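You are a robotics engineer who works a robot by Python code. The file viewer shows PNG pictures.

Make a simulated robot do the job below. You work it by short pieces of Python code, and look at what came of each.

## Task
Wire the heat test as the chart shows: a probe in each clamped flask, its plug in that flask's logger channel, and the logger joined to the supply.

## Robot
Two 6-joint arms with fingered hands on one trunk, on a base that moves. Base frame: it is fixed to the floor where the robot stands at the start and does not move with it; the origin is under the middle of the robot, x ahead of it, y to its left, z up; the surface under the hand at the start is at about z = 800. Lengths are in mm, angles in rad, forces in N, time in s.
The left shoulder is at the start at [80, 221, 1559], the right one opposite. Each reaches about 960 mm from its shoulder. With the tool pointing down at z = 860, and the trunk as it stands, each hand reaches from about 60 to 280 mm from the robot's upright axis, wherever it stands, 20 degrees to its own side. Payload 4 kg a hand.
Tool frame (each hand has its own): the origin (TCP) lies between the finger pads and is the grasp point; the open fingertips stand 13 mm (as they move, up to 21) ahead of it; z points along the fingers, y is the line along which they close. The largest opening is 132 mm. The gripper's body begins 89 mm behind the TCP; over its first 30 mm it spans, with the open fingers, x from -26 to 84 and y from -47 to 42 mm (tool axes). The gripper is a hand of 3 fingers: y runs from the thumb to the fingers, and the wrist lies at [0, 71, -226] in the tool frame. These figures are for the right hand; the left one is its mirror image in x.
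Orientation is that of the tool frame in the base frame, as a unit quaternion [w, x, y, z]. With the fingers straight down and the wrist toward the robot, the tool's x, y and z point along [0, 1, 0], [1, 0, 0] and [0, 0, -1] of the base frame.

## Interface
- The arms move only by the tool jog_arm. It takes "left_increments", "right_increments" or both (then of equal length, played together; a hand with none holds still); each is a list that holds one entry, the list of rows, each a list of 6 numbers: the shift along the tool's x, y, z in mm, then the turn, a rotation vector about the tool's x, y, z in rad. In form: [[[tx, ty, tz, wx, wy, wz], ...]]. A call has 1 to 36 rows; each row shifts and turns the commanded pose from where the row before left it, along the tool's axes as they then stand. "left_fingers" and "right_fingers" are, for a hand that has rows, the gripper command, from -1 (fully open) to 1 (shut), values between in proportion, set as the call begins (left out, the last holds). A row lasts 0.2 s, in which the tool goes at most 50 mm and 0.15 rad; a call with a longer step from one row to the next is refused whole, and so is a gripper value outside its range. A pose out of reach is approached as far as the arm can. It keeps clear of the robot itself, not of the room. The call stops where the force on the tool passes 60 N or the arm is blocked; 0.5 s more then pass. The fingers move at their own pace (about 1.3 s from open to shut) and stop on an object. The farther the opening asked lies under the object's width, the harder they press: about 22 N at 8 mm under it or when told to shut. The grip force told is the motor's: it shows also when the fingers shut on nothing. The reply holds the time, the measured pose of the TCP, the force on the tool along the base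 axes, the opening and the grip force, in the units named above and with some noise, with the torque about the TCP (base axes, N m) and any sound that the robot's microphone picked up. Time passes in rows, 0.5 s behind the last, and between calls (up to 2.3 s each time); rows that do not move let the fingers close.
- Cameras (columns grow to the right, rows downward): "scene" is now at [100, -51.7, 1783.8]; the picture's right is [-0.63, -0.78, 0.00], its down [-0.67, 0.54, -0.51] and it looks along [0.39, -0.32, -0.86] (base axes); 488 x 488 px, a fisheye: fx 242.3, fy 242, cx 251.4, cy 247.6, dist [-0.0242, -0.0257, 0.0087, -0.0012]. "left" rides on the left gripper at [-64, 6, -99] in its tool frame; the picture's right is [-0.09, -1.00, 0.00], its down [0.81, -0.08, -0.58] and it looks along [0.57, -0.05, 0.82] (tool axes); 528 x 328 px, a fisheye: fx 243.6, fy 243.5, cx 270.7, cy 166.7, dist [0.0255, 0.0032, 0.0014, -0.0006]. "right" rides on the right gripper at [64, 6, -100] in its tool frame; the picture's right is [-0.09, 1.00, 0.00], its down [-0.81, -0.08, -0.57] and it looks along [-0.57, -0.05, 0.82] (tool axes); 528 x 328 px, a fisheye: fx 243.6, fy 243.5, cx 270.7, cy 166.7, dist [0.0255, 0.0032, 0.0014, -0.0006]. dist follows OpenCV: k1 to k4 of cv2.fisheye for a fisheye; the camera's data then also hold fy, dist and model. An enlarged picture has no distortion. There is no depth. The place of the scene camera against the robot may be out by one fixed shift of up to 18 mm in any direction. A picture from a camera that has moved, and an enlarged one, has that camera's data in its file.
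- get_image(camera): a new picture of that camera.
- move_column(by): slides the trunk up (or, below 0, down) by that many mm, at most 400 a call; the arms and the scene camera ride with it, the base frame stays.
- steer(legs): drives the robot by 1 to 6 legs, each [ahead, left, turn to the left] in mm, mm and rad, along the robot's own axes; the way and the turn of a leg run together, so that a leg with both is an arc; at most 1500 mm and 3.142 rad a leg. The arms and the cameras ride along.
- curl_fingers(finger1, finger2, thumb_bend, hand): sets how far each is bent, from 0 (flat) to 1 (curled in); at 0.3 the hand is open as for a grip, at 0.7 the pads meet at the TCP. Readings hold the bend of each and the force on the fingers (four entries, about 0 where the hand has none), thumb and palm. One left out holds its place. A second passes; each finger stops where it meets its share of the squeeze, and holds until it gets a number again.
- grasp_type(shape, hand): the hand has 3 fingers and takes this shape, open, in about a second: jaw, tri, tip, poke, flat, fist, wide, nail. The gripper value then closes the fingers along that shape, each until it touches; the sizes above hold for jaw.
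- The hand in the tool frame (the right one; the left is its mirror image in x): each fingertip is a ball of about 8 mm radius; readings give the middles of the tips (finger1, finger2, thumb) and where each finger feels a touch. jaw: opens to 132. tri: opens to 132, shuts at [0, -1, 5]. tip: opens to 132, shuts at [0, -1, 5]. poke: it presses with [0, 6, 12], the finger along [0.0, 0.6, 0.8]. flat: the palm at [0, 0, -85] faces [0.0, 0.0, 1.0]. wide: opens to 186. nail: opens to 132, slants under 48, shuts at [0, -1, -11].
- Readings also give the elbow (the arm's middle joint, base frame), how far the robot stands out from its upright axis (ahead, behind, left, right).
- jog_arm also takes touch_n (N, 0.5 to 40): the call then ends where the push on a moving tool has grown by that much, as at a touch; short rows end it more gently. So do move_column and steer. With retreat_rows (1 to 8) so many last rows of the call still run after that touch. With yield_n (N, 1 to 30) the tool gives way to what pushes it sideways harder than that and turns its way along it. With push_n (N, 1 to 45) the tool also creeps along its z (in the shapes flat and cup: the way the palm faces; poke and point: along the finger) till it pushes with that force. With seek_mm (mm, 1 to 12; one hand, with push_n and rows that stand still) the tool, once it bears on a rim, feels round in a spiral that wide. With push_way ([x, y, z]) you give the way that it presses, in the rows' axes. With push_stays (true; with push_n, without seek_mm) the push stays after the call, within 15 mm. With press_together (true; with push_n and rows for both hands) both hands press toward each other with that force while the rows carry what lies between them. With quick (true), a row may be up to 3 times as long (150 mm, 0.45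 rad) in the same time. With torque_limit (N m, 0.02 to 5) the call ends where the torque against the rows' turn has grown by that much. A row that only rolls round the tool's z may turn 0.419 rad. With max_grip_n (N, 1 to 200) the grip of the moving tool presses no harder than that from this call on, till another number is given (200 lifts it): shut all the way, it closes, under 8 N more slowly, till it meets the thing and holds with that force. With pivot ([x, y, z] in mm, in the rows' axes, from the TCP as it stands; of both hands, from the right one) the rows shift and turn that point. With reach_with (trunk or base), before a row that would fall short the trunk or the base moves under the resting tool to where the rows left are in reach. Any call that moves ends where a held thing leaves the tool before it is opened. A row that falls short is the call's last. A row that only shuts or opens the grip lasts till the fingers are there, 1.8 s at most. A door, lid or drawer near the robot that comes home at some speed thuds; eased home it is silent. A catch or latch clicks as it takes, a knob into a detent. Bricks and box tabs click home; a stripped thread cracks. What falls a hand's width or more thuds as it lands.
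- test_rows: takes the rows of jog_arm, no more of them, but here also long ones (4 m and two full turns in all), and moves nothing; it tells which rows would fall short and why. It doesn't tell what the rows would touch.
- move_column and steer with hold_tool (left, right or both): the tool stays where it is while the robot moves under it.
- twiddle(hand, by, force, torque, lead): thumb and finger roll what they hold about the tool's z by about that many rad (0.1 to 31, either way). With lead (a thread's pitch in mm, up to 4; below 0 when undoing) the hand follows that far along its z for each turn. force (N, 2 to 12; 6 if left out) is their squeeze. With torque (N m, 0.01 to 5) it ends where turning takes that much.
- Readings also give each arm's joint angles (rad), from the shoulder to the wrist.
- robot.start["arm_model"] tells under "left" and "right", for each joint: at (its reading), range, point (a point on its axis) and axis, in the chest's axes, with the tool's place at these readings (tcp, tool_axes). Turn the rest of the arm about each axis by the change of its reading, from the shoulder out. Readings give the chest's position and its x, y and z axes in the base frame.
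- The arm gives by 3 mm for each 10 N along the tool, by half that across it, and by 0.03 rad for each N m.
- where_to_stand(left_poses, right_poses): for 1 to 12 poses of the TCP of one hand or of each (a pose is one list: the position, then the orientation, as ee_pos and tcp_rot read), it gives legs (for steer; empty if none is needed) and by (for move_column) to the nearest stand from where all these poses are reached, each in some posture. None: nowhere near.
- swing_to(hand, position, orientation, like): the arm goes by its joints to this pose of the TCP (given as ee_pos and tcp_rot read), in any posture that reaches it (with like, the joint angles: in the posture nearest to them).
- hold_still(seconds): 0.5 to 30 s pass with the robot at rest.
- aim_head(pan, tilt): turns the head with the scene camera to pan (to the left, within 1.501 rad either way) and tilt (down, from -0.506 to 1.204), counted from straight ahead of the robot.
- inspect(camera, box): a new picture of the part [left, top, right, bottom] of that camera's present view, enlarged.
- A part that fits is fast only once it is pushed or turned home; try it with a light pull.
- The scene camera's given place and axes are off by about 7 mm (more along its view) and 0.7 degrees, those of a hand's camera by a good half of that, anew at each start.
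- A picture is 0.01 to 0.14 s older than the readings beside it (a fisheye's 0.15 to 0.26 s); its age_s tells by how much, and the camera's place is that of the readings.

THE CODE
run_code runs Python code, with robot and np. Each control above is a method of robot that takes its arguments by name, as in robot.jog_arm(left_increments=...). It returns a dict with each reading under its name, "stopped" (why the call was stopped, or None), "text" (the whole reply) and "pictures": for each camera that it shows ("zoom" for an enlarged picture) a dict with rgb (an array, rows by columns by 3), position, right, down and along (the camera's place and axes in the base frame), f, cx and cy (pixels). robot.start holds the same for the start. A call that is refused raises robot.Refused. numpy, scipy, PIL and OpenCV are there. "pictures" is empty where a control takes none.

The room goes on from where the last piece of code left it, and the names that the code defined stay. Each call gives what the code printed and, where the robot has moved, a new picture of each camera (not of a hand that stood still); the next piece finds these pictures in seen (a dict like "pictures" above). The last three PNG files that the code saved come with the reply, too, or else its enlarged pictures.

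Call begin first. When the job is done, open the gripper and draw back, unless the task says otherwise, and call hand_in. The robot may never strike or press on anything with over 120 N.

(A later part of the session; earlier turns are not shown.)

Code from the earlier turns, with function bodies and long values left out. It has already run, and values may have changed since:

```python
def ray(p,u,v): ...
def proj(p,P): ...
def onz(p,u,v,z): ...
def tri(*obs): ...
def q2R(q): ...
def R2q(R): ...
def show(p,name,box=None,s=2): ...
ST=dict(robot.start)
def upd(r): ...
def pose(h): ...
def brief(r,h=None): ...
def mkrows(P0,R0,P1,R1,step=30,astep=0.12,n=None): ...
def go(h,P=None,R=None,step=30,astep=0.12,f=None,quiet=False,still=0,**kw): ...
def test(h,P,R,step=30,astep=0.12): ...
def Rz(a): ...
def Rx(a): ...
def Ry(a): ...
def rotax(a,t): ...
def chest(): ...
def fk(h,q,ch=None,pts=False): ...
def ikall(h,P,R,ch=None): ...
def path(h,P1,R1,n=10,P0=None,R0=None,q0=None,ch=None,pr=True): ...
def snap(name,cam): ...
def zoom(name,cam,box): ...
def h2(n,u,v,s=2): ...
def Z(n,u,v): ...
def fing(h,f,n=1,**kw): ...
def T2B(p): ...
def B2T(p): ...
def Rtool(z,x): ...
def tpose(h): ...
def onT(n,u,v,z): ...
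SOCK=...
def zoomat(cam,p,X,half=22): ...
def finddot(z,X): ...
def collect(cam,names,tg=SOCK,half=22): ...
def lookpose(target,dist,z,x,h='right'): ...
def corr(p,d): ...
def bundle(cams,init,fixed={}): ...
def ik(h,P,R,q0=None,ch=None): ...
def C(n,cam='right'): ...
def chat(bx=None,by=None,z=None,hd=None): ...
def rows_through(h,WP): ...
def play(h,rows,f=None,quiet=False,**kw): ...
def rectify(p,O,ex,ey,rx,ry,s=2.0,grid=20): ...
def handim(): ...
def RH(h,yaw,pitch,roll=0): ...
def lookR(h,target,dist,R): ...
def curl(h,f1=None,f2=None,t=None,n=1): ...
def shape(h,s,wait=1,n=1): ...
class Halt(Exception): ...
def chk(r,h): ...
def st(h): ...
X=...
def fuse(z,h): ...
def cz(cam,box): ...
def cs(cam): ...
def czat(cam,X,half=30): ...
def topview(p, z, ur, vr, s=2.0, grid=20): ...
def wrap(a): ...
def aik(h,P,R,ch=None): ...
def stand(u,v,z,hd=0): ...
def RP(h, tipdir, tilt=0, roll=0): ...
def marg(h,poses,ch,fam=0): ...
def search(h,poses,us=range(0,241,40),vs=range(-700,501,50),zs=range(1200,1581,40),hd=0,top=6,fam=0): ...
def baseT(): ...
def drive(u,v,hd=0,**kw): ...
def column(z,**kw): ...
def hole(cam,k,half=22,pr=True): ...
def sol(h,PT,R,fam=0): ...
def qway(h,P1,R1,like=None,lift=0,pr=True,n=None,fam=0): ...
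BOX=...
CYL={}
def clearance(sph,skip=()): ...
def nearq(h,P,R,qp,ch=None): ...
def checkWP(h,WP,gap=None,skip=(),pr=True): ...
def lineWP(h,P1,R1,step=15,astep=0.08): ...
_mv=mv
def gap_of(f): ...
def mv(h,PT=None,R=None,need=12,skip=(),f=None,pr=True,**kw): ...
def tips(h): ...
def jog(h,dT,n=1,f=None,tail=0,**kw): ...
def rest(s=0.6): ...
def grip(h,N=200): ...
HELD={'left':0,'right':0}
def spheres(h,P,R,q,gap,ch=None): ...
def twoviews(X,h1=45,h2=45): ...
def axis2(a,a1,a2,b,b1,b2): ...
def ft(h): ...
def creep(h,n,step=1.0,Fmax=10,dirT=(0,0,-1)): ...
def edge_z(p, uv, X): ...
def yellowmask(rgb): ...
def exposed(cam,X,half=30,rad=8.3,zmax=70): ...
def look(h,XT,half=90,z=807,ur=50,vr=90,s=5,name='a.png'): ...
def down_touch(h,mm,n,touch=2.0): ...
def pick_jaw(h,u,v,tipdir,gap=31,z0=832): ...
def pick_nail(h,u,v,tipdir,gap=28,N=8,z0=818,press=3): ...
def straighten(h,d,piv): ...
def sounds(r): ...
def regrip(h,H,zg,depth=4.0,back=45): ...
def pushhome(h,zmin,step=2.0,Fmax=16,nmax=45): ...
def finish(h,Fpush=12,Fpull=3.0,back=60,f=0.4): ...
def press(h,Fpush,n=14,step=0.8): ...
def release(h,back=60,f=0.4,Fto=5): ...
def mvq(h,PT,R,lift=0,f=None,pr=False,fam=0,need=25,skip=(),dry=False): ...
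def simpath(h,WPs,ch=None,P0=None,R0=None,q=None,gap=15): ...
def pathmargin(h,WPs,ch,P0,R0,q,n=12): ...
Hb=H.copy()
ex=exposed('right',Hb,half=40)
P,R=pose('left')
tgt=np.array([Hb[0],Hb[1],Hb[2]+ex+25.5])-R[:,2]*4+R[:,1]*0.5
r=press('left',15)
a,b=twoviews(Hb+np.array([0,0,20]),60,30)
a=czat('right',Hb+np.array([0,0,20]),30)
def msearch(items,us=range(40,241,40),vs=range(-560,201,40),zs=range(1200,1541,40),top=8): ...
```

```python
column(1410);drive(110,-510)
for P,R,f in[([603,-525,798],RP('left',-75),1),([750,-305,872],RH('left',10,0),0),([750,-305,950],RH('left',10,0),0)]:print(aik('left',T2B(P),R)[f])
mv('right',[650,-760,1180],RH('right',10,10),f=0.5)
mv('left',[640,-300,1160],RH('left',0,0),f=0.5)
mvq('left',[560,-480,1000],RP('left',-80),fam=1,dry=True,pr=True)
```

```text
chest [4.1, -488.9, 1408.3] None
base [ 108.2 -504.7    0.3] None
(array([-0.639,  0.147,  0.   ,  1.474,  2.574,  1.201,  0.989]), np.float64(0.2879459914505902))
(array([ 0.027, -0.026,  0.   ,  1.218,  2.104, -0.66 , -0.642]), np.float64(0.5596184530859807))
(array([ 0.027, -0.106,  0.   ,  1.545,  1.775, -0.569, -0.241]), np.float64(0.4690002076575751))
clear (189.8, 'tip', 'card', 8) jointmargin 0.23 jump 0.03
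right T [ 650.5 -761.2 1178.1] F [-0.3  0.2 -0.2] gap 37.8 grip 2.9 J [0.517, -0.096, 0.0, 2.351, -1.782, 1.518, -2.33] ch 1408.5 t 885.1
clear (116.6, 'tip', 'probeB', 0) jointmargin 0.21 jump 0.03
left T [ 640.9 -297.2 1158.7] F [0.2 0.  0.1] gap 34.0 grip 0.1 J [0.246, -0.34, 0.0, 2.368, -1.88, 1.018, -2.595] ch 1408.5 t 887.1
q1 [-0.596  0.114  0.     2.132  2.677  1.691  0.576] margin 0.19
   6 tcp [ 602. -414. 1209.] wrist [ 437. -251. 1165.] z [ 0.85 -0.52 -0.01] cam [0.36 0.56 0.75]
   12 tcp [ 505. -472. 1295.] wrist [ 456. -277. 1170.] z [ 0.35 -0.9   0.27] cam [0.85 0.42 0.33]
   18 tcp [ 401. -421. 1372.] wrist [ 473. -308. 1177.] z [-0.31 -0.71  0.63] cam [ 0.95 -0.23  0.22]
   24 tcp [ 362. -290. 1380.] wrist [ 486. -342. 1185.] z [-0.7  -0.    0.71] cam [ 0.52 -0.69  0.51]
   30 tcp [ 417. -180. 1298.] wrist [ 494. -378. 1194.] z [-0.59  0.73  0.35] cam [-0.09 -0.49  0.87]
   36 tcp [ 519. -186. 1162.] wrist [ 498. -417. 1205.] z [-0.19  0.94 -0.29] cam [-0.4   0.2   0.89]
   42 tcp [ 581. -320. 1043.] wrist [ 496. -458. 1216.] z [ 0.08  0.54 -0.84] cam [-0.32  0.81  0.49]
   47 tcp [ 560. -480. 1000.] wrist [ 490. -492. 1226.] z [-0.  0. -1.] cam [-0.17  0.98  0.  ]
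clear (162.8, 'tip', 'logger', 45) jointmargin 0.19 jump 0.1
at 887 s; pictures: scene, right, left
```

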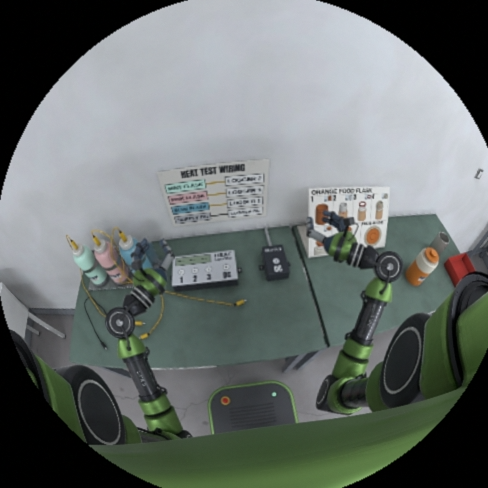

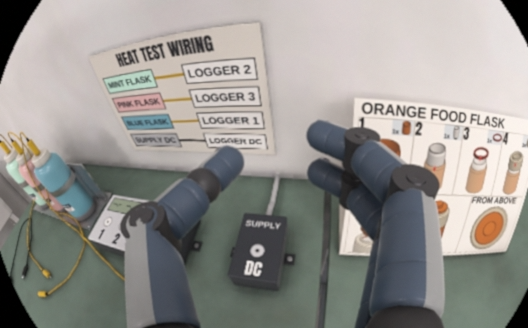

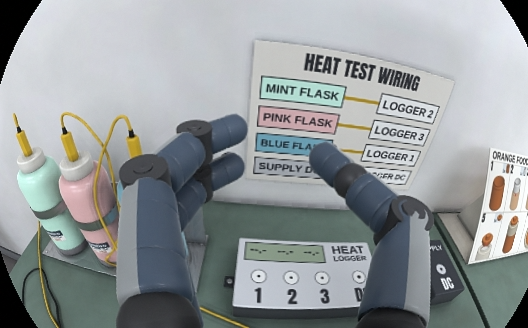

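```python
def mvj(h,PT,R,fam,j6mid=0.3,need=40,dry=False,f=None,pr=True):
    qm=np.array(ST[h+'_joint angles']);q0=min(aik(h,*pose(h)),key=lambda s:np.abs(s[0]-qm).max())[0];q1,mg=aik(h,T2B(PT),R)[fam]
    qa=q0+(q1-q0)*0.12;qb=q0+(q1-q0)*0.88;sg=np.sign(q1[5]);qa[5]=qb[5]=sg*j6mid;WP=[]
    for s0,s1 in((q0,qa),(qa,qb),(qb,q1)):
        n=int(np.ceil(np.abs(s1-s0).max()/0.09))
        for i in range(1,n+1):WP.append(fk(h,s0+(s1-s0)*i/n))
    WP[-1]=(T2B(PT),R)
    if pr:print([B2T(p).round().tolist() for p,_ in WP[::max(1,len(WP)//9)]])
    c,m,j=checkWP(h,WP)
    if dry:return
    if c<need or mg<0.03:raise Halt(f'clearance {c} margin {mg}')
    r=play(h,rows_through(h,WP),f=f,quiet=True);chk(r,h);st(h);return r
mvj('left',[560,-480,1000],RP('left',-80),1)
upd(robot.grasp_type(shape='nail',hand='left'));fing('left',0.6)
mv('left',[590,-505,900],RP('left',-75));rest()
p=look('left',[595,-515,806.5],70,z=806.5,ur=45,vr=70,s=6.5)
```

```text
[[645.0, -292.0, 1173.0], [668.0, -245.0, 1209.0], [657.0, -370.0, 1256.0], [599.0, -417.0, 1347.0], [571.0, -367.0, 1407.0], [622.0, -310.0, 1381.0], [706.0, -360.0, 1295.0], [730.0, -436.0, 1193.0], [669.0, -451.0, 1065.0]]
clear (141.2, 'tip', 'probeB', 7) jointmargin 0.19 jump 0.09
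left T [ 559.3 -480.7 1000.8] F [-1.3 -0.4  0. ] gap 34.0 grip 0.1 J [-0.602, 0.103, 0.0, 2.155, 2.676, 1.693, 0.572] ch 1408.3 t 910.0
clear (75.4, 'tmid', 'logger', 7) jointmargin 0.19 jump 0.05
left T [ 592.3 -505.7  899.2] F [ 0.7  0.6 -1. ] gap 26.6 grip 0.0 J [-0.621, 0.103, 0.0, 1.833, 2.62, 1.454, 0.805] ch 1408.3 t 915.0
at 916 s; pictures: scene, left, a.png
```

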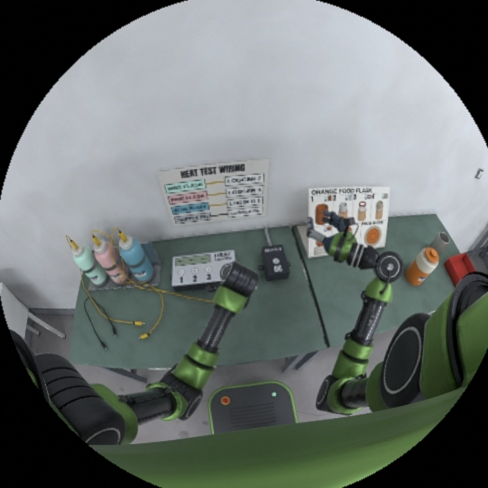

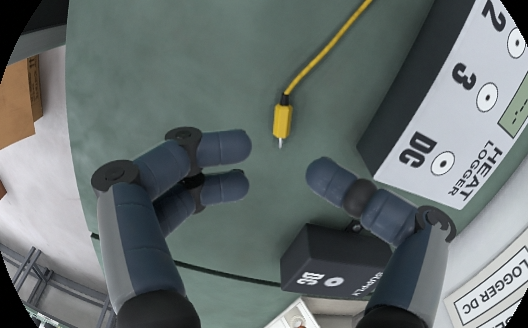

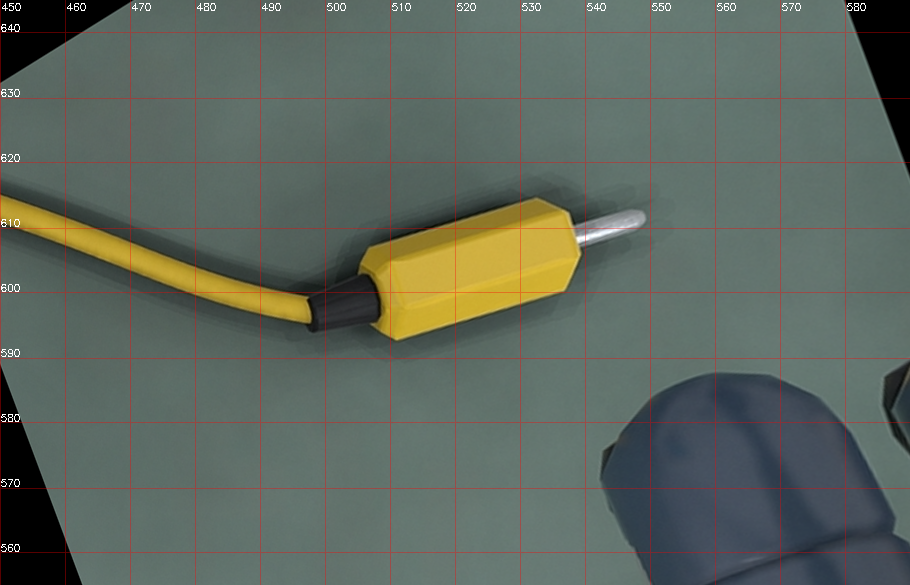

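```python
import inspect as _ins
print(st('left')); print(st('right'))
print(SOCK)
print(BOX); print(CYL)
```

```text
left T [ 592.2 -506.1  899.6] F [-0.2 -1.1  0.8] gap 26.6 grip 0.1 J [-0.621, 0.103, 0.0, 1.833, 2.618, 1.454, 0.805] ch 1408.3 t 915.6
None
right T [ 650.3 -761.8 1179.3] F [-0.6 -0.5  0.6] gap 31.3 grip 0.0 J [0.518, -0.099, 0.0, 2.354, -1.782, 1.518, -2.328] ch 1408.3 t 915.6
None
{'ch1': array([ 677.188, -429.72 ,  854.573]), 'ch2': array([ 667.885, -483.997,  854.393]), 'ch3': array([ 658.595, -538.608,  854.117]), 'dc': array([ 646.552, -607.918,  853.758]), 'sup': array([ 610.719, -805.019,  855.305]), 'blue': array([ 749.939, -259.716, 1035.803]), 'pink': array([ 770.261, -140.865, 1036.315]), 'mint': array([ 790.399,  -22.455, 1036.935])}
{'table': ([378, -2000, 760], [965, 240, 800]), 'wall': ([971, -3000, 0], [1100, 3000, 3000]), 'back': ([834, -196, 800], [840, 190, 948]), 'plate': ([722, -197, 800], [859, 191, 806]), 'logger': ([683, -528, 800], [824, -267, 855]), 'supply': ([688, -722, 800], [798, -650, 856]), 'card': ([820, -1150, 800], [964, -825, 1030]), 'chart': ([965, -690, 875], [972, -265, 1140])}
{'mint': (783, 115.5, 44, 1008), 'mintcap': (783, 115.5, 28, 1037), 'pink': (783, -4.5, 44, 1008), 'pinkcap': (783, -4.5, 28, 1037), 'blue': (783, -125, 44, 1008), 'bluecap': (783, -125, 28, 1037), 'probeM': (783, 116, 12, 1140), 'probeP': (783, -4.5, 12, 1140), 'probeB': (783, -124, 12, 1140)}
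at 916 s; pictures: none, as the robot has not moved
```

```python
import dis
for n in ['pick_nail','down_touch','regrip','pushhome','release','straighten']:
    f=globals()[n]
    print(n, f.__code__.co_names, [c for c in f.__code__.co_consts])
r=look('left',np.array([603.7,-521.5,807]),half=90,z=807,ur=90,vr=90,s=4)
p=cs('left'); 
from PIL import Image
Image.fromarray(p['rgb']).save('b.png')
p=cs('scene'); Image.fromarray(p['rgb']).save('c.png')
```

```text
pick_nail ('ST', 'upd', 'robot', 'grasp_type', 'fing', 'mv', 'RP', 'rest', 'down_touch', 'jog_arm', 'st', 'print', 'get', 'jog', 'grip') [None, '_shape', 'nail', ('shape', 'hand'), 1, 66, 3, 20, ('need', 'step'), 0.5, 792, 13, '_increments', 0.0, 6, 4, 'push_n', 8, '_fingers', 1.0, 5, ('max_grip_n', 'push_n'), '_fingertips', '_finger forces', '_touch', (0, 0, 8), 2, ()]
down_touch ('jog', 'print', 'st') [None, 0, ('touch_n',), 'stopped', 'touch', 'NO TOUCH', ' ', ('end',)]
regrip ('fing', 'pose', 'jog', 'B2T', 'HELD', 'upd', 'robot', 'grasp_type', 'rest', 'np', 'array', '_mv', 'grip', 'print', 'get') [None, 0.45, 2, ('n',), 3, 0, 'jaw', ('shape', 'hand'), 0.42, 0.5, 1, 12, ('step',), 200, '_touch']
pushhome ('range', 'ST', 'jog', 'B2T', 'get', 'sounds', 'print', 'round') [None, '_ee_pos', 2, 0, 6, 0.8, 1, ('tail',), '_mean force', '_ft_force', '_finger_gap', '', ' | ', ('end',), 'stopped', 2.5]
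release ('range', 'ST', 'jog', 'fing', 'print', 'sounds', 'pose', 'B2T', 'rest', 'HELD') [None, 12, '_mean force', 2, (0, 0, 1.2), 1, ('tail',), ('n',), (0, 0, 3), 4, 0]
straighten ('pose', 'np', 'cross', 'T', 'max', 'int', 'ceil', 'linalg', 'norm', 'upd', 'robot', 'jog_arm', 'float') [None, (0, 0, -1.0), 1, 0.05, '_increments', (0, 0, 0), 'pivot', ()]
at 916 s; pictures: a.png, b.png, c.png
```

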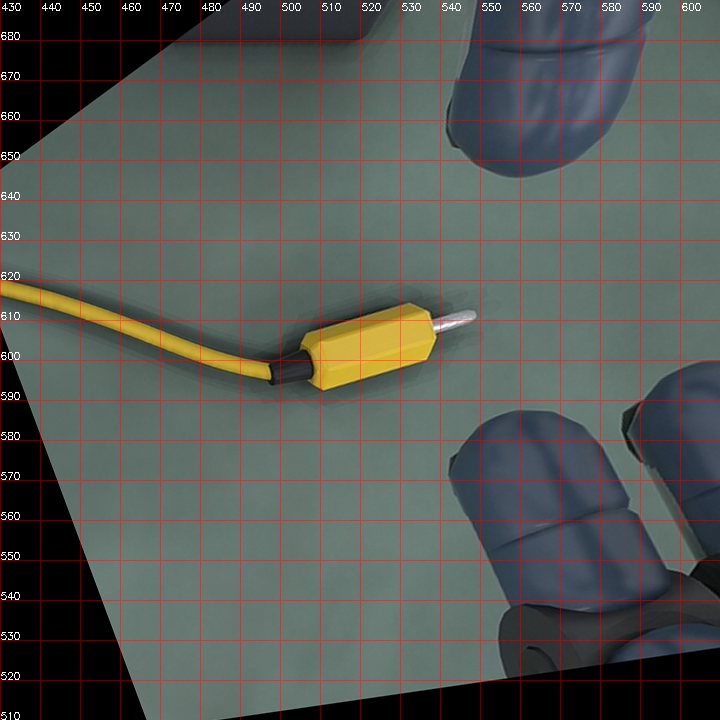

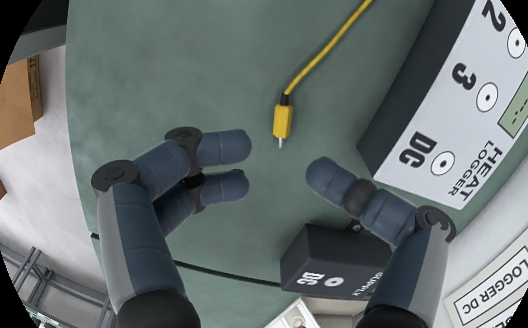

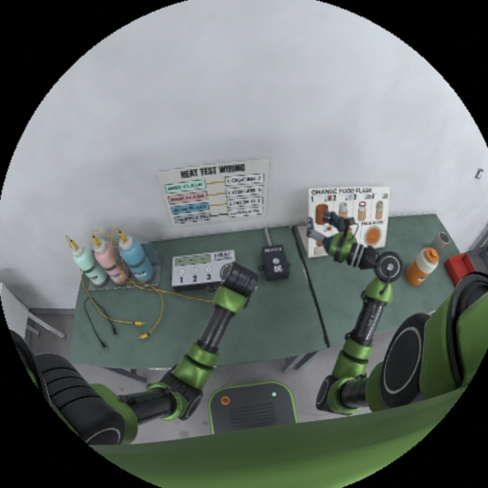

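```python
pick_nail('left',603.5,-521.3,-74.3,gap=25)
HELD['left']=30
jog('left',(0,0,32),4)
st('left')
p=cz('left',[170,80,380,260]); Image.fromarray(p['rgb']).save('a.png')
```

```text
clear (1.9, 'tkn', 'logger', 5) jointmargin 0.24 jump 0.06
Traceback (most recent call last):
  File "code142", line 1, in <module>
    pick_nail('left',603.5,-521.3,-74.3,gap=25)
    ~~~~~~~~~^^^^^^^^^^^^^^^^^^^^^^^^^^^^^^^^^^
  File "code84", line 9, in pick_nail
    fing(h,1-gap/66);mv(h,[u,v,z0],RP(h,tipdir),need=3,step=20);rest(0.5)
                     ~~^^^^^^^^^^^^^^^^^^^^^^^^^^^^^^^^^^^^^^^^
  File "code57", line 52, in mv
    if c<need or j>0.8:raise Halt(f'clearance {c} jump {j}')
                       ^^^^^^^^^^^^^^^^^^^^^^^^^^^^^^^^^^^^^
Halt: clearance 1.9 jump 0.062052256264344186
at 916 s; pictures: scene
```

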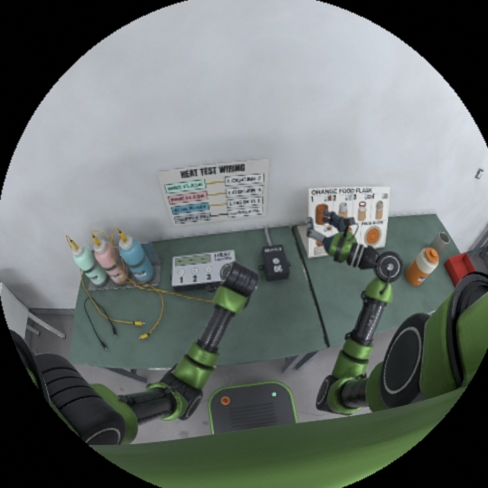

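```python
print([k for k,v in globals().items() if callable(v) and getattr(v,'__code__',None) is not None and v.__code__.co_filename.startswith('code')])
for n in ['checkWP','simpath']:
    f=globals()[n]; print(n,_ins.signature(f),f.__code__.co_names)
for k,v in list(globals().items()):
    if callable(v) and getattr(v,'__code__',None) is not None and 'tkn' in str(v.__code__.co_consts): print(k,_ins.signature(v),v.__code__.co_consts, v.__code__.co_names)
print(ST['left_fingertips'])
P,R=pose('left'); print(P,R)
```

```text
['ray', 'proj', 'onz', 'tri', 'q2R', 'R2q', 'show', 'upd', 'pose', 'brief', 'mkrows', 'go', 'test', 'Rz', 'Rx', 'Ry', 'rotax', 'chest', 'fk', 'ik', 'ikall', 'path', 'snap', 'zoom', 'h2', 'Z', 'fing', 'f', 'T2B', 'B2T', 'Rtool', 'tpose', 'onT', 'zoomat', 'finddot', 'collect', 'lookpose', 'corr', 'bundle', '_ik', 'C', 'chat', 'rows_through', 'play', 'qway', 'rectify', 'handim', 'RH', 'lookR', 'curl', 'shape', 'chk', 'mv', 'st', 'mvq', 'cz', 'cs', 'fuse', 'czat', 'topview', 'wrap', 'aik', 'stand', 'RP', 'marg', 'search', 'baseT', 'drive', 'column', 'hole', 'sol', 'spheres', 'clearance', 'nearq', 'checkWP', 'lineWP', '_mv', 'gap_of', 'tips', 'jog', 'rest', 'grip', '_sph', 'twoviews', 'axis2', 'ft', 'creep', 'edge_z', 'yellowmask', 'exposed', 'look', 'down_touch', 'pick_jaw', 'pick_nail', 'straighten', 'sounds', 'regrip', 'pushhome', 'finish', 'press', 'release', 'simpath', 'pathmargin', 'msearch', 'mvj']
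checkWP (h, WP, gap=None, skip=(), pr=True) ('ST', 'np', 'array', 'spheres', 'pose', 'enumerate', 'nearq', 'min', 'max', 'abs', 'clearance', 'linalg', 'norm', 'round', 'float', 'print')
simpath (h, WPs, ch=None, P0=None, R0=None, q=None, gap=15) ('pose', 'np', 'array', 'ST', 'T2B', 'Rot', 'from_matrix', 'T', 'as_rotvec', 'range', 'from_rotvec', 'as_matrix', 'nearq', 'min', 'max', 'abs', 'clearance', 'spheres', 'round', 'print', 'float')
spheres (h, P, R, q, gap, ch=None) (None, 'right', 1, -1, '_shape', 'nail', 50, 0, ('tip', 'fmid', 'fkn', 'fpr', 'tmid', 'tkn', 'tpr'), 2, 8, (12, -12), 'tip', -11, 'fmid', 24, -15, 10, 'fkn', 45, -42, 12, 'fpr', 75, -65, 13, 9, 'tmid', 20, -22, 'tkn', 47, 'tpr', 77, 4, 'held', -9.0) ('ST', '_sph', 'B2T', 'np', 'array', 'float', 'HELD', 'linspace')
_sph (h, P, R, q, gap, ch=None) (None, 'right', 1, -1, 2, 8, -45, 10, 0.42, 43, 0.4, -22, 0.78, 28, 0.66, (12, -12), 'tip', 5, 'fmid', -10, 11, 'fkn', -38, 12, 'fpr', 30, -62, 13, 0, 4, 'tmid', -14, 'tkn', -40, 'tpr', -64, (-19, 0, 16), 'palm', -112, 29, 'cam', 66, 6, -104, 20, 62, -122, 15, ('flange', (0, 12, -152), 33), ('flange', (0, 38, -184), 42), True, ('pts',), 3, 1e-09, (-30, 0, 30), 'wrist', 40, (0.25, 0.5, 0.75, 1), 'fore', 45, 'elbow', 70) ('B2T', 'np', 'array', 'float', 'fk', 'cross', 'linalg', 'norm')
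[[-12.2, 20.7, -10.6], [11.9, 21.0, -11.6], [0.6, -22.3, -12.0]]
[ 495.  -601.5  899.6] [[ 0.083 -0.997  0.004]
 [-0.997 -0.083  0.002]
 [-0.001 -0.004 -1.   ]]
at 916 s; pictures: none, as the robot has not moved
```

```python
p=cs('left')
P,R=pose('left')
def toolplane(p,u,v,x0,h='left'):
    P,R=pose(h)
    rr=ray(p,u,v)
    d=rr if not isinstance(rr,tuple) else rr[-1]
    o=R.T@(np.array(p['position'])-P); d=R.T@np.array(d)
    t=(x0-o[0])/d[0]
    return (o+t*d).round(1)
for uv in [(306,170),(318,175),(358,198),(345,212),(385,235),(434,222),(456,228),(430,206),(400,195),(370,180),(335,160),(445,290)]:
    print(uv,toolplane(p,*uv,0),toolplane(p,*uv,-10))
Image.fromarray(p['rgb']).resize((1056,656)).save('a.png')
```

```text
(306, 170) [  0.  -12.8  -3.7] [-10.   -9.3 -17.6]
(318, 175) [  0.  -18.6  -7.1] [-10.  -14.3 -20.6]
(358, 198) [  0.  -35.9 -22.8] [-10.  -29.2 -34.1]
(345, 212) [  0.  -27.  -32.4] [-10.  -21.5 -42.3]
(385, 235) [  0.  -42.3 -45.2] [-10.  -34.6 -53.3]
(434, 222) [  0.  -73.8 -38. ] [-10.  -61.7 -47.2]
(456, 228) [  0.  -86.7 -42.5] [-10.  -72.8 -51. ]
(430, 206) [  0.  -77.7 -26.7] [-10.  -65.  -37.5]
(400, 195) [  0.  -61.5 -19. ] [-10.  -51.1 -30.8]
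(370, 180) [  0.  -47.3  -8. ] [-10.  -39.  -21.4]
(335, 160) [  0.  -31.    8.2] [-10.  -25.   -7.4]
(445, 290) [  0.  -60.6 -73.6] [-10.  -50.4 -77.8]
at 916 s; pictures: a.png
```

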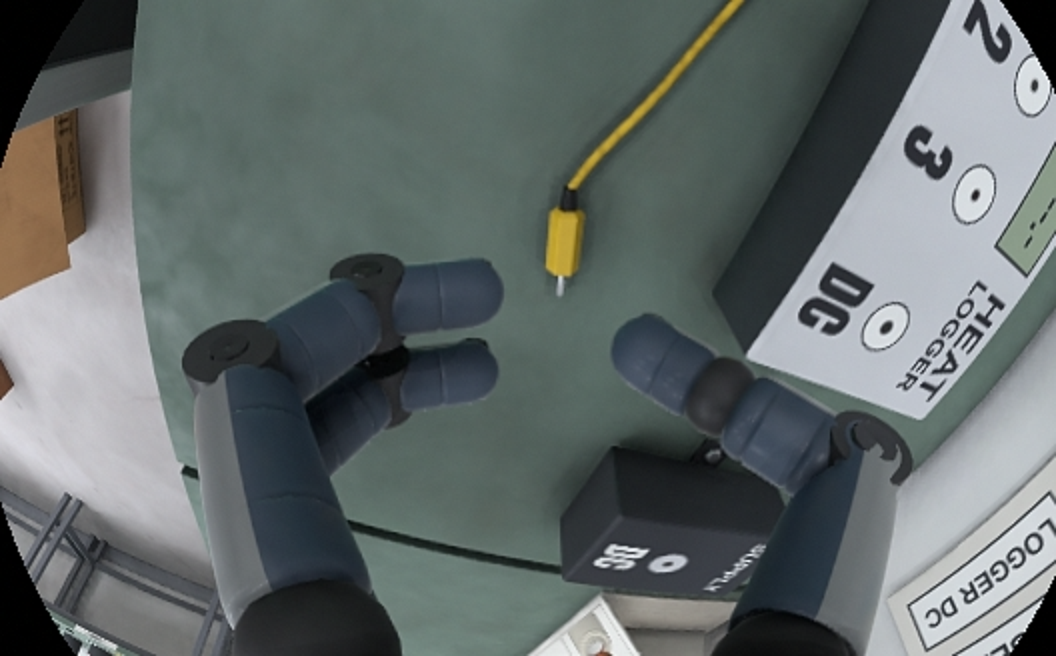

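```python
_old=BOX['logger']; BOX['logger']=([688,-528,800],[824,-267,855])
try:
    pick_nail('left',603.5,-521.3,-74.3,gap=25)
finally:
    BOX['logger']=_old
HELD['left']=30
st('left')
p=cz('left',[170,80,380,260]); Image.fromarray(p['rgb']).save('a.png')
```

```text
clear (6.9, 'tkn', 'logger', 5) jointmargin 0.24 jump 0.06
left T [ 600.5 -520.3  819. ] F [ 0.   0.3 -0.5] gap 25.5 grip 0.1 J [-0.634, 0.122, 0.0, 1.573, 2.587, 1.265, 0.958] ch 1408.3 t 917.8
touch left T [ 601.9 -520.8  798.7] F [0.2 0.6 0.7] gap 24.6 grip 0.1 J [-0.637, 0.122, 0.0, 1.513, 2.574, 1.215, 0.993] ch 1408.3 t 921.4
left T [ 600.9 -520.4  797.7] F [0.2 0.6 3.7] gap 24.5 grip 0.1 J [-0.635, 0.124, 0.0, 1.51, 2.573, 1.213, 0.995] ch 1408.3 t 922.6
left T [ 601.7 -521.2  798.9] F [-0.3  1.3  2.7] gap 11.1 grip 5.0 J [-0.635, 0.124, 0.0, 1.508, 2.574, 1.211, 0.995] ch 1408.3 t 924.8
[[-12.4, 13.3, -10.9], [12.3, 12.7, -11.1], [0.0, -14.6, -13.3]] [2.0, 2.7, 0.1, 0.1, 4.7, 0.1] [[-11.1, 6.6, -8.4], [12.8, 7.0, -8.7], [0.5, -7.4, -8.2]]
gap 11.3 grip 5.1 [[-12.4, 13.3, -10.9], [12.3, 12.7, -11.1], [0.0, -14.6, -13.3]] [1.6, 1.7, 0.0, 0.0, 3.3, 0.0] F [-0.05, -0.16, 0.0]
[[-11.0, 7.1, -7.8], [12.6, 7.1, -7.9], [-0.2, -7.6, -8.5]]
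left T [ 602.7 -522.   803.7] F [-0.2  0.7 -0.2] gap 11.3 grip 5.1 J [-0.637, 0.126, 0.0, 1.525, 2.578, 1.229, 0.984] ch 1408.3 t 926.7
at 927 s; pictures: scene, left, a.png
```

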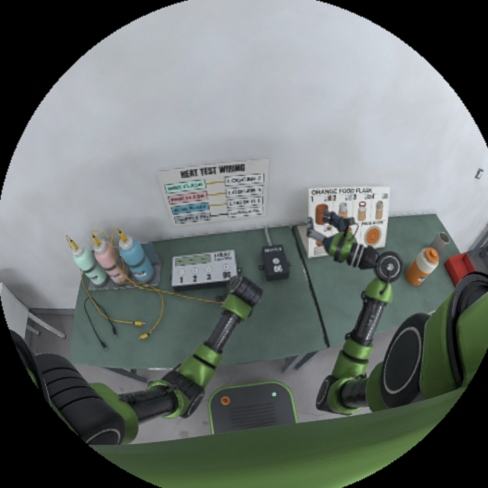

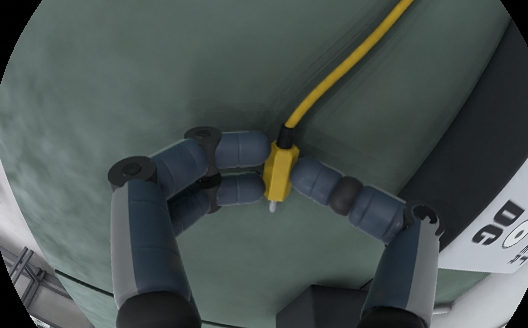

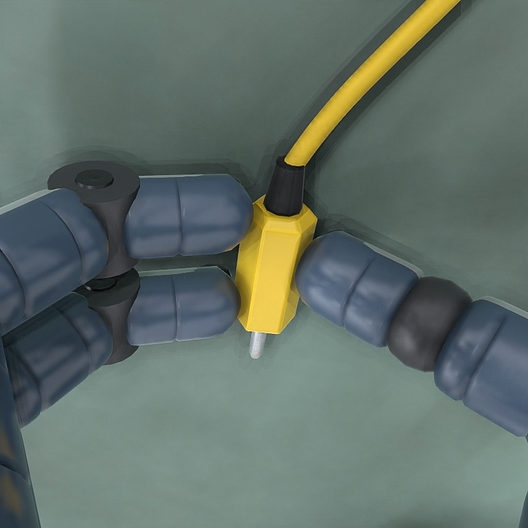

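```python
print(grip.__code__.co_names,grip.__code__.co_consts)
grip('left',9)
jog('left',(-6,0,30),4); st('left')
jog('left',(-6,0,60),5); st('left')
print(ST['left_finger forces'],ST['left_touch'])
p=cz('left',[170,80,380,260]); Image.fromarray(p['rgb']).save('a.png')
```

```text
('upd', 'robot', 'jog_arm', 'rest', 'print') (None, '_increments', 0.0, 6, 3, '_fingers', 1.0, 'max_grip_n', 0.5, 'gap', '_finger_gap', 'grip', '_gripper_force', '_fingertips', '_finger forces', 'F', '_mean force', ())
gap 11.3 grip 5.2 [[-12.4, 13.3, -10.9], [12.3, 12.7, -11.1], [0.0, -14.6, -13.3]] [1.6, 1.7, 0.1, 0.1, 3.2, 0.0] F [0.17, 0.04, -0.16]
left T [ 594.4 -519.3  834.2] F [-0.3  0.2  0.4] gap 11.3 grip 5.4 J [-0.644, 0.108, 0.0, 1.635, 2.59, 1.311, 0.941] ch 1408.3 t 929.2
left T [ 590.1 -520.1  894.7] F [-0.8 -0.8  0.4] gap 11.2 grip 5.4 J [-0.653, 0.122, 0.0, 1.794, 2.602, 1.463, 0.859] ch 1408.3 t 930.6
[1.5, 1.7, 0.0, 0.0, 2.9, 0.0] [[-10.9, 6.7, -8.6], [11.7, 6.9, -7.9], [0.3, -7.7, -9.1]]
at 931 s; pictures: scene, left, a.png
```

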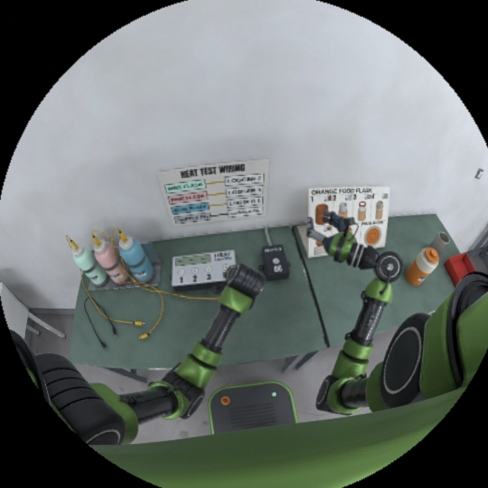

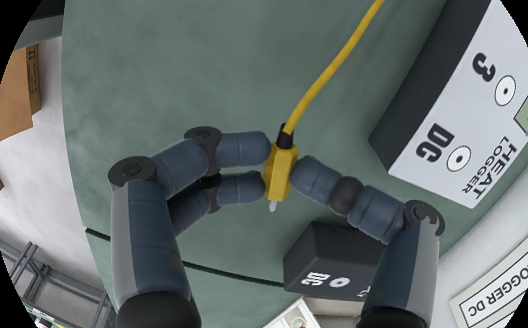

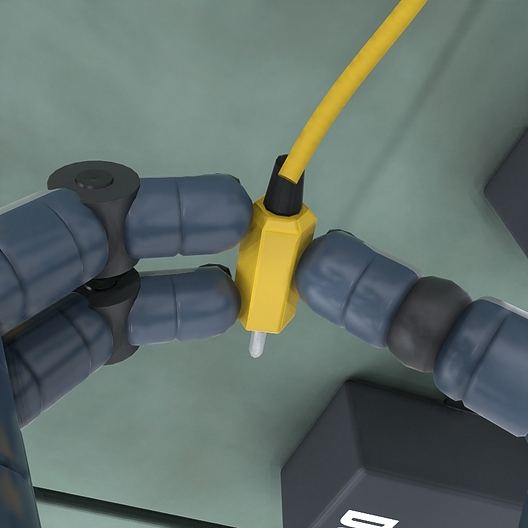

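```python
grip('left',12); rest(1); st('left')
print(ST['left_finger forces'],ST['left_touch'])
for PT,yaw in [((640,-350,940),15),((660,-330,930),15),((620,-400,950),10)]:
    try:
        print(PT,yaw); mvq('left',PT,RH('left',yaw,0),fam=0,dry=True,pr=True)
    except Exception as e: print('ERR',e)
```

```text
gap 11.2 grip 5.0 [[-12.4, 13.3, -10.9], [12.3, 12.7, -11.1], [0.0, -14.6, -13.3]] [1.5, 1.6, 0.0, 0.0, 3.0, 0.1] F [-0.09, -0.05, -0.02]
left T [ 590.2 -519.5  894.9] F [ 0.7 -0.3 -1.1] gap 11.2 grip 4.6 J [-0.653, 0.122, 0.0, 1.794, 2.604, 1.463, 0.857] ch 1408.3 t 932.8
[1.5, 1.6, 0.1, 0.0, 3.0, 0.0] [[-11.0, 7.0, -8.1], [11.8, 7.2, -7.5], [-0.3, -7.9, -8.9]]
(640, -350, 940) 15
q1 [-0.242 -0.372  0.     1.74   2.349 -0.282 -0.798] margin 0.18
   2 tcp [ 610. -487.  881.] wrist [ 520. -514. 1097.] z [ 0.09  0.09 -0.99] cam [-0.11  0.99  0.08]
   4 tcp [ 629. -455.  871.] wrist [ 515. -491. 1075.] z [ 0.2   0.19 -0.96] cam [0.04 0.98 0.2 ]
   6 tcp [ 646. -425.  867.] wrist [ 507. -468. 1053.] z [ 0.32  0.27 -0.91] cam [0.16 0.93 0.33]
   8 tcp [ 660. -398.  868.] wrist [ 497. -446. 1033.] z [ 0.45  0.34 -0.82] cam [0.25 0.84 0.48]
   10 tcp [ 670. -376.  873.] wrist [ 485. -424. 1013.] z [ 0.58  0.39 -0.71] cam [0.3  0.72 0.63]
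   12 tcp [ 674. -360.  883.] wrist [ 471. -403.  995.] z [ 0.7   0.41 -0.58] cam [0.3  0.57 0.77]
   14 tcp [ 674. -350.  896.] wrist [ 454. -383.  978.] z [ 0.81  0.4  -0.43] cam [0.26 0.4  0.88]
   16 tcp [ 666. -346.  913.] wrist [ 435. -365.  962.] z [ 0.89  0.37 -0.26] cam [0.18 0.23 0.95]
   18 tcp [ 651. -347.  931.] wrist [ 415. -348.  947.] z [ 0.95  0.3  -0.09] cam [0.07 0.07 0.99]
   19 tcp [ 640. -350.  940.] wrist [ 404. -340.  940.] z [ 0.97  0.26 -0.  ] cam [ 0. -0.  1.]
clear (21.1, 'tip', 'logger', 8) jointmargin -0.1 jump 0.15
(660, -330, 930) 15
q1 [-0.143 -0.324  0.     1.675  2.181 -0.368 -0.643] margin 0.27
   2 tcp [ 616. -484.  883.] wrist [ 524. -513. 1098.] z [ 0.1   0.09 -0.99] cam [-0.14  0.99  0.07]
   4 tcp [ 640. -449.  875.] wrist [ 523. -489. 1076.] z [ 0.21  0.18 -0.96] cam [-0.02  0.98  0.18]
   6 tcp [ 660. -415.  872.] wrist [ 519. -464. 1055.] z [ 0.33  0.27 -0.9 ] cam [0.08 0.95 0.32]
   8 tcp [ 676. -385.  873.] wrist [ 512. -440. 1035.] z [ 0.45  0.35 -0.82] cam [0.16 0.87 0.46]
   10 tcp [ 687. -360.  878.] wrist [ 503. -417. 1015.] z [ 0.57  0.41 -0.72] cam [0.21 0.77 0.61]
   12 tcp [ 694. -341.  886.] wrist [ 492. -395.  996.] z [ 0.68  0.44 -0.59] cam [0.23 0.63 0.74]
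   14 tcp [ 695. -328.  896.] wrist [ 478. -374.  978.] z [ 0.78  0.44 -0.45] cam [0.22 0.48 0.85]
   16 tcp [ 690. -322.  907.] wrist [ 462. -354.  961.] z [ 0.86  0.41 -0.3 ] cam [0.18 0.31 0.93]
   18 tcp [ 679. -323.  919.] wrist [ 444. -336.  945.] z [ 0.93  0.35 -0.15] cam [0.1  0.15 0.98]
   20 tcp [ 660. -330.  930.] wrist [ 424. -320.  930.] z [ 0.97  0.26 -0.  ] cam [ 0. -0.  1.]
clear (11.0, 'held', 'logger', 9) jointmargin -0.1 jump 0.19
(620, -400, 950) 10
q1 [-0.394 -0.401  0.     1.791  2.49  -0.224 -0.931] margin 0.12
   2 tcp [ 604. -494.  880.] wrist [ 515. -519. 1098.] z [ 0.08  0.09 -0.99] cam [-0.08  0.99  0.08]
   4 tcp [ 617. -469.  870.] wrist [ 506. -500. 1076.] z [ 0.19  0.18 -0.97] cam [0.09 0.98 0.19]
   6 tcp [ 631. -447.  865.] wrist [ 495. -481. 1055.] z [ 0.31  0.25 -0.92] cam [0.23 0.92 0.33]
   8 tcp [ 642. -429.  865.] wrist [ 483. -463. 1036.] z [ 0.45  0.31 -0.84] cam [0.33 0.81 0.47]
   10 tcp [ 651. -414.  870.] wrist [ 468. -445. 1017.] z [ 0.59  0.34 -0.74] cam [0.38 0.68 0.62]
   12 tcp [ 656. -404.  881.] wrist [ 453. -427. 1000.] z [ 0.72  0.35 -0.6 ] cam [0.38 0.53 0.76]
   14 tcp [ 654. -398.  896.] wrist [ 435. -409.  984.] z [ 0.83  0.32 -0.45] cam [0.33 0.37 0.87]
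   16 tcp [ 647. -396.  916.] wrist [ 416. -393.  969.] z [ 0.92  0.28 -0.28] cam [0.23 0.21 0.95]
   18 tcp [ 631. -398.  938.] wrist [ 396. -377.  956.] z [ 0.97  0.21 -0.09] cam [0.08 0.06 0.99]
   19 tcp [ 620. -400.  950.] wrist [ 386. -369.  950.] z [ 0.98  0.17 -0.  ] cam [ 0. -0.  1.]
clear (30.5, 'tip', 'logger', 8) jointmargin -0.06 jump 0.1
at 933 s; pictures: scene
```

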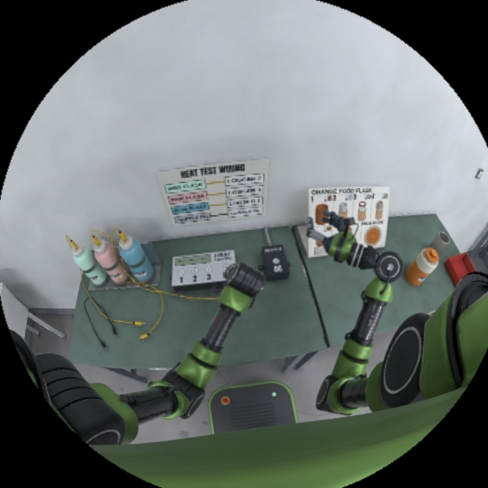

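```python
jog('left',(0,20,40),4); st('left')
for PT,yaw in [((690,-320,960),15),((700,-310,960),10),((700,-330,970),5),((690,-340,970),20)]:
    try:
        print(PT,yaw); mvq('left',PT,RH('left',yaw,0),fam=0,dry=True,pr=False)
    except Exception as e: print('ERR',e)
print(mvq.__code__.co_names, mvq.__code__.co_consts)
print([ (j['range']) for j in robot.start['arm_model']['left']['joints']] if 'joints' in robot.start['arm_model']['left'] else robot.start['arm_model']['left'])
```

```text
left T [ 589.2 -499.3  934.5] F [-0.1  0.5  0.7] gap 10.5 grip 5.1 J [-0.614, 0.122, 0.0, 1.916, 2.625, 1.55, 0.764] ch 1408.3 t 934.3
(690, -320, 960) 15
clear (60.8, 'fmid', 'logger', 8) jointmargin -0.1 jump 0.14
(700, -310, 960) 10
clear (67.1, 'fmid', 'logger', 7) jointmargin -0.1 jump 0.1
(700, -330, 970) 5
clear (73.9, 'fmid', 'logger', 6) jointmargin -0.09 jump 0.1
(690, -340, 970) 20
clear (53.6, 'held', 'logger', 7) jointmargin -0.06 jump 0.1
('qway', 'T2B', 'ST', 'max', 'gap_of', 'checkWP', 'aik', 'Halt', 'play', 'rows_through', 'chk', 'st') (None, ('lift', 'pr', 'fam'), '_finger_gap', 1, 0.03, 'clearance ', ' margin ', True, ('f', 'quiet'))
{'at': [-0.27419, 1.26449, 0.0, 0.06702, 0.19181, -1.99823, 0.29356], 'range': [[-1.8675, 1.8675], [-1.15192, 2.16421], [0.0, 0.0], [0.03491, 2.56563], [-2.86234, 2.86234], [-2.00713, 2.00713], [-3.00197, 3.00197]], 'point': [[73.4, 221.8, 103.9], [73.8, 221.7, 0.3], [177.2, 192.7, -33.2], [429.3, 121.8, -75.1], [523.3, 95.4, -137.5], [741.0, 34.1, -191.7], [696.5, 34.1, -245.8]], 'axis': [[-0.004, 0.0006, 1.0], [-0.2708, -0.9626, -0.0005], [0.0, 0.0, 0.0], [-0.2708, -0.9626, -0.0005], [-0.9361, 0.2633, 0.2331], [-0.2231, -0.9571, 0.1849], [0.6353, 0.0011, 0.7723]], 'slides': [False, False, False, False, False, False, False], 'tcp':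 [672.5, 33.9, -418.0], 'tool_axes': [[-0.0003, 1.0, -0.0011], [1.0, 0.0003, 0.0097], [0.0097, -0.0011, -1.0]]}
at 934 s; pictures: scene, left
```

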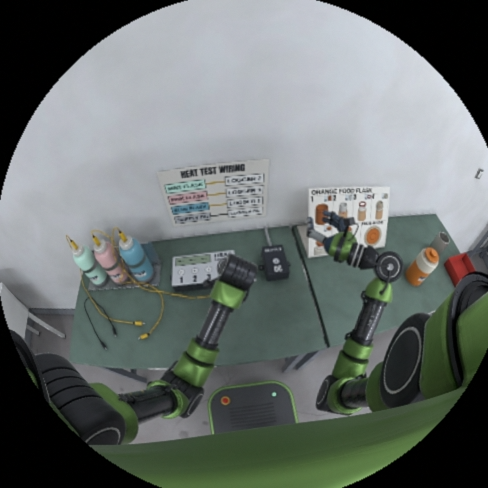

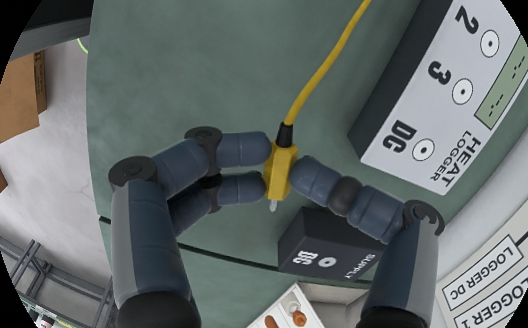

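```python
mvq('left',(690,-320,960),RH('left',15,0),fam=0)
rest(0.5); st('left')
print(ST['left_finger forces'],ST['left_touch'])
p=cz('left',[170,80,380,260]); Image.fromarray(p['rgb']).save('a.png')
```

```text
clear (60.8, 'fmid', 'logger', 8) jointmargin -0.1 jump 0.14
left T [ 690.2 -320.2  961.1] F [-0.8 -0.7 -0.3] gap 9.6 grip 5.1 J [-0.096, -0.284, 0.0, 1.744, 1.869, -0.361, -0.323] ch 1408.2 t 939.2
left T [ 689.9 -320.1  961.4] F [-0.7  0.2 -0.2] gap 9.6 grip 5.1 J [-0.096, -0.286, 0.0, 1.745, 1.869, -0.361, -0.321] ch 1408.2 t 939.7
[1.2, 0.9, 0.1, 0.1, 2.0, 0.0] [[-12.5, 5.2, -6.8], [11.6, 5.0, -7.3], [-0.3, -7.5, -9.6]]
at 940 s; pictures: scene, left, a.png
```

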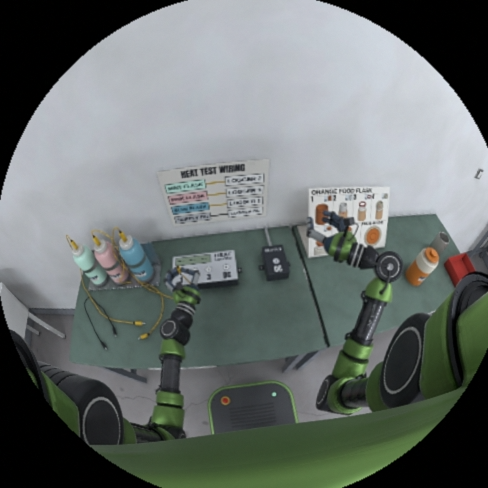

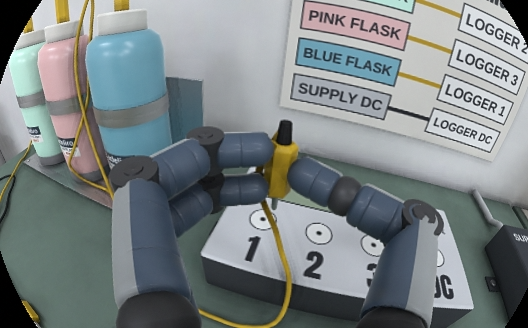

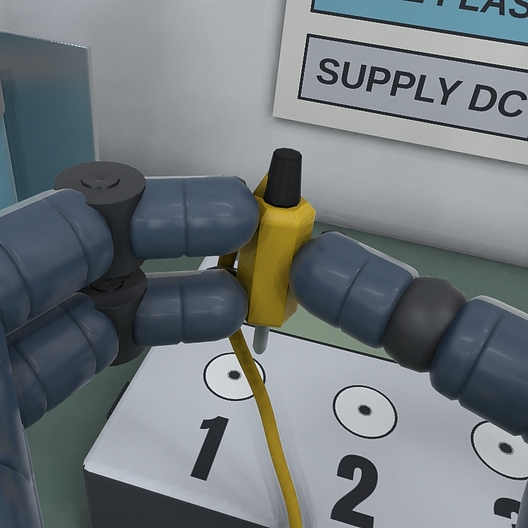

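```python
for PT,yaw,pit in [((750,-480,900),90,10),((750,-480,900),80,10),((740,-480,900),75,5),((760,-490,900),95,15),((700,-480,890),60,5),((745,-490,895),85,0)]:
    R=RH('right',yaw,pit)
    s=aik('right',T2B(np.array(PT,float)),R,None) if False else aik('right',T2B(np.array(PT,float)),R,chat())
    print(PT,yaw,pit,[(np.round(q,2).tolist(),round(m,2)) if q is not None else None for q,m in s])
```

```text
(750, -480, 900) 90 10 []
(750, -480, 900) 80 10 []
(740, -480, 900) 75 5 []
(760, -490, 900) 95 15 []
(700, -480, 890) 60 5 [([-0.03, 0.33, 0.0, 0.88, 1.46, -1.68, -0.32], np.float64(0.33)), ([-0.03, 0.33, 0.0, 0.88, -1.68, 1.68, 2.83], np.float64(0.18))]
(745, -490, 895) 85 0 []
at 940 s; pictures: none, as the robot has not moved
```

```python
mv('right',(690,-560,1000),RH('right',50,8),need=20)
mv('right',(690,-490,905),RH('right',60,5),need=12)
rest(0.5)
P,R=pose('left'); X=P+R@np.array([5,-1,-8])
a,b=twoviews(X,40,40)
```

```text
clear (128.4, 'fkn', 'supply', 18) jointmargin 0.03 jump 0.06
right T [ 692.3 -557.8 1002.1] F [-0.5 -1.3  0.1] gap 31.3 grip 0.0 J [0.12, 0.087, 0.0, 1.58, -1.662, 1.702, -2.969] ch 1409.5 t 942.2
clear (27.9, 'fmid', 'logger', 7) jointmargin -0.12 jump 3.4
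Traceback (most recent call last):
  File "code151", line 2, in <module>
    mv('right',(690,-490,905),RH('right',60,5),need=12)
    ~~^^^^^^^^^^^^^^^^^^^^^^^^^^^^^^^^^^^^^^^^^^^^^^^^^
  File "code57", line 52, in mv
    if c<need or j>0.8:raise Halt(f'clearance {c} jump {j}')
                       ^^^^^^^^^^^^^^^^^^^^^^^^^^^^^^^^^^^^^
Halt: clearance 27.9 jump 3.4025546354403504
at 942 s; pictures: scene, right
```

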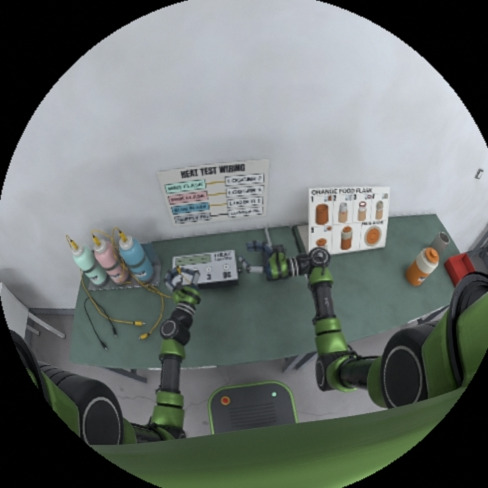

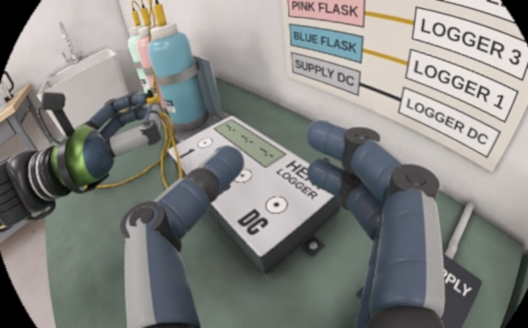

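```python
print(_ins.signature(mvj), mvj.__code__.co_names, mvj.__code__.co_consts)
print(ST.get('right_shape'))
mv('right',(640,-700,1100),RH('right',25,8),need=20)
try: mvj('right',(640,-680,1080),RH('right',35,5),0,dry=True)
except Exception as e: print('ERR',e)
```

```text
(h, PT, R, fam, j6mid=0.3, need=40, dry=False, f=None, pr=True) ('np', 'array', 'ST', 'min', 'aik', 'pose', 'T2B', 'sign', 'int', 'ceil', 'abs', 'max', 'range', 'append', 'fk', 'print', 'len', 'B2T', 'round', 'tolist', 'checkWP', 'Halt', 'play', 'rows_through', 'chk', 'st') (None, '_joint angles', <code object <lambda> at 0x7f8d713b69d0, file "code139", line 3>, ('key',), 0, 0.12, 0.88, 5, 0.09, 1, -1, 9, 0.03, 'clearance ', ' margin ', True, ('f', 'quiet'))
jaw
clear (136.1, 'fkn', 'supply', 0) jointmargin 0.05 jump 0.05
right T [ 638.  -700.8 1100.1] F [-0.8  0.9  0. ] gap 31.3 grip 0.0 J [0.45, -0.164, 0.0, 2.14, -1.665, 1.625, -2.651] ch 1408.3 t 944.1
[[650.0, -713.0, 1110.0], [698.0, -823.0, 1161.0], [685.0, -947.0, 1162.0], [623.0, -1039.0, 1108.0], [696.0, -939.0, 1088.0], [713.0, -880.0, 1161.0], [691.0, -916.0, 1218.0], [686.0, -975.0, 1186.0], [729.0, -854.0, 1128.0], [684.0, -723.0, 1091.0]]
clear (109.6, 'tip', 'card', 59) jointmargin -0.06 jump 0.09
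at 944 s; pictures: scene, right
```

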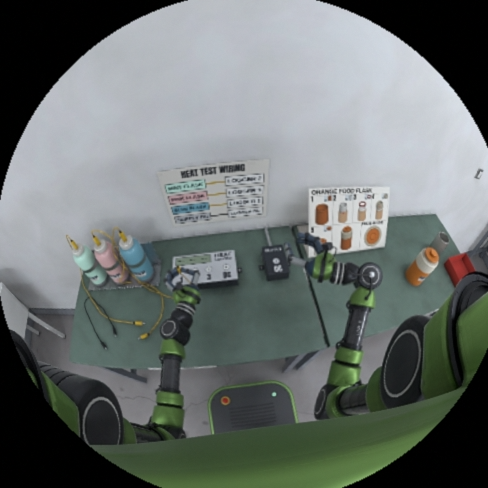

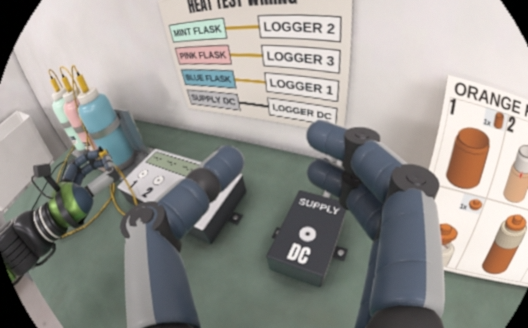

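```python
p=cs('scene')
print(B2T(onz(p,416,281,800)), B2T(onz(p,432,254,1020)))
fl=B2T(onz(p,416,281,800))
CYL['orange']=(fl[0],fl[1],60,1060)
mv('right',(620,-690,1190),RH('right',25,8),need=20)
mvj('right',(620,-680,1180),RH('right',35,5),0,dry=True)
```

```text
[  572.995 -1370.628   800.   ] [  578.733 -1317.875  1020.   ]
clear (201.3, 'fmid', 'card', 0) jointmargin 0.21 jump 0.04
right T [ 622.1 -689.8 1189.6] F [-0.   0.1  0.5] gap 31.3 grip 0.1 J [0.442, -0.106, 0.0, 2.372, -1.651, 1.644, -2.361] ch 1408.3 t 945.5
[[632.0, -698.0, 1204.0], [671.0, -789.0, 1283.0], [665.0, -907.0, 1305.0], [625.0, -1007.0, 1259.0], [680.0, -911.0, 1272.0], [659.0, -874.0, 1342.0], [626.0, -926.0, 1370.0], [644.0, -975.0, 1324.0], [701.0, -850.0, 1268.0], [662.0, -720.0, 1207.0]]
clear (219.8, 'elbow', 'table', 66) jointmargin -0.07 jump 0.09
at 945 s; pictures: scene, right
```

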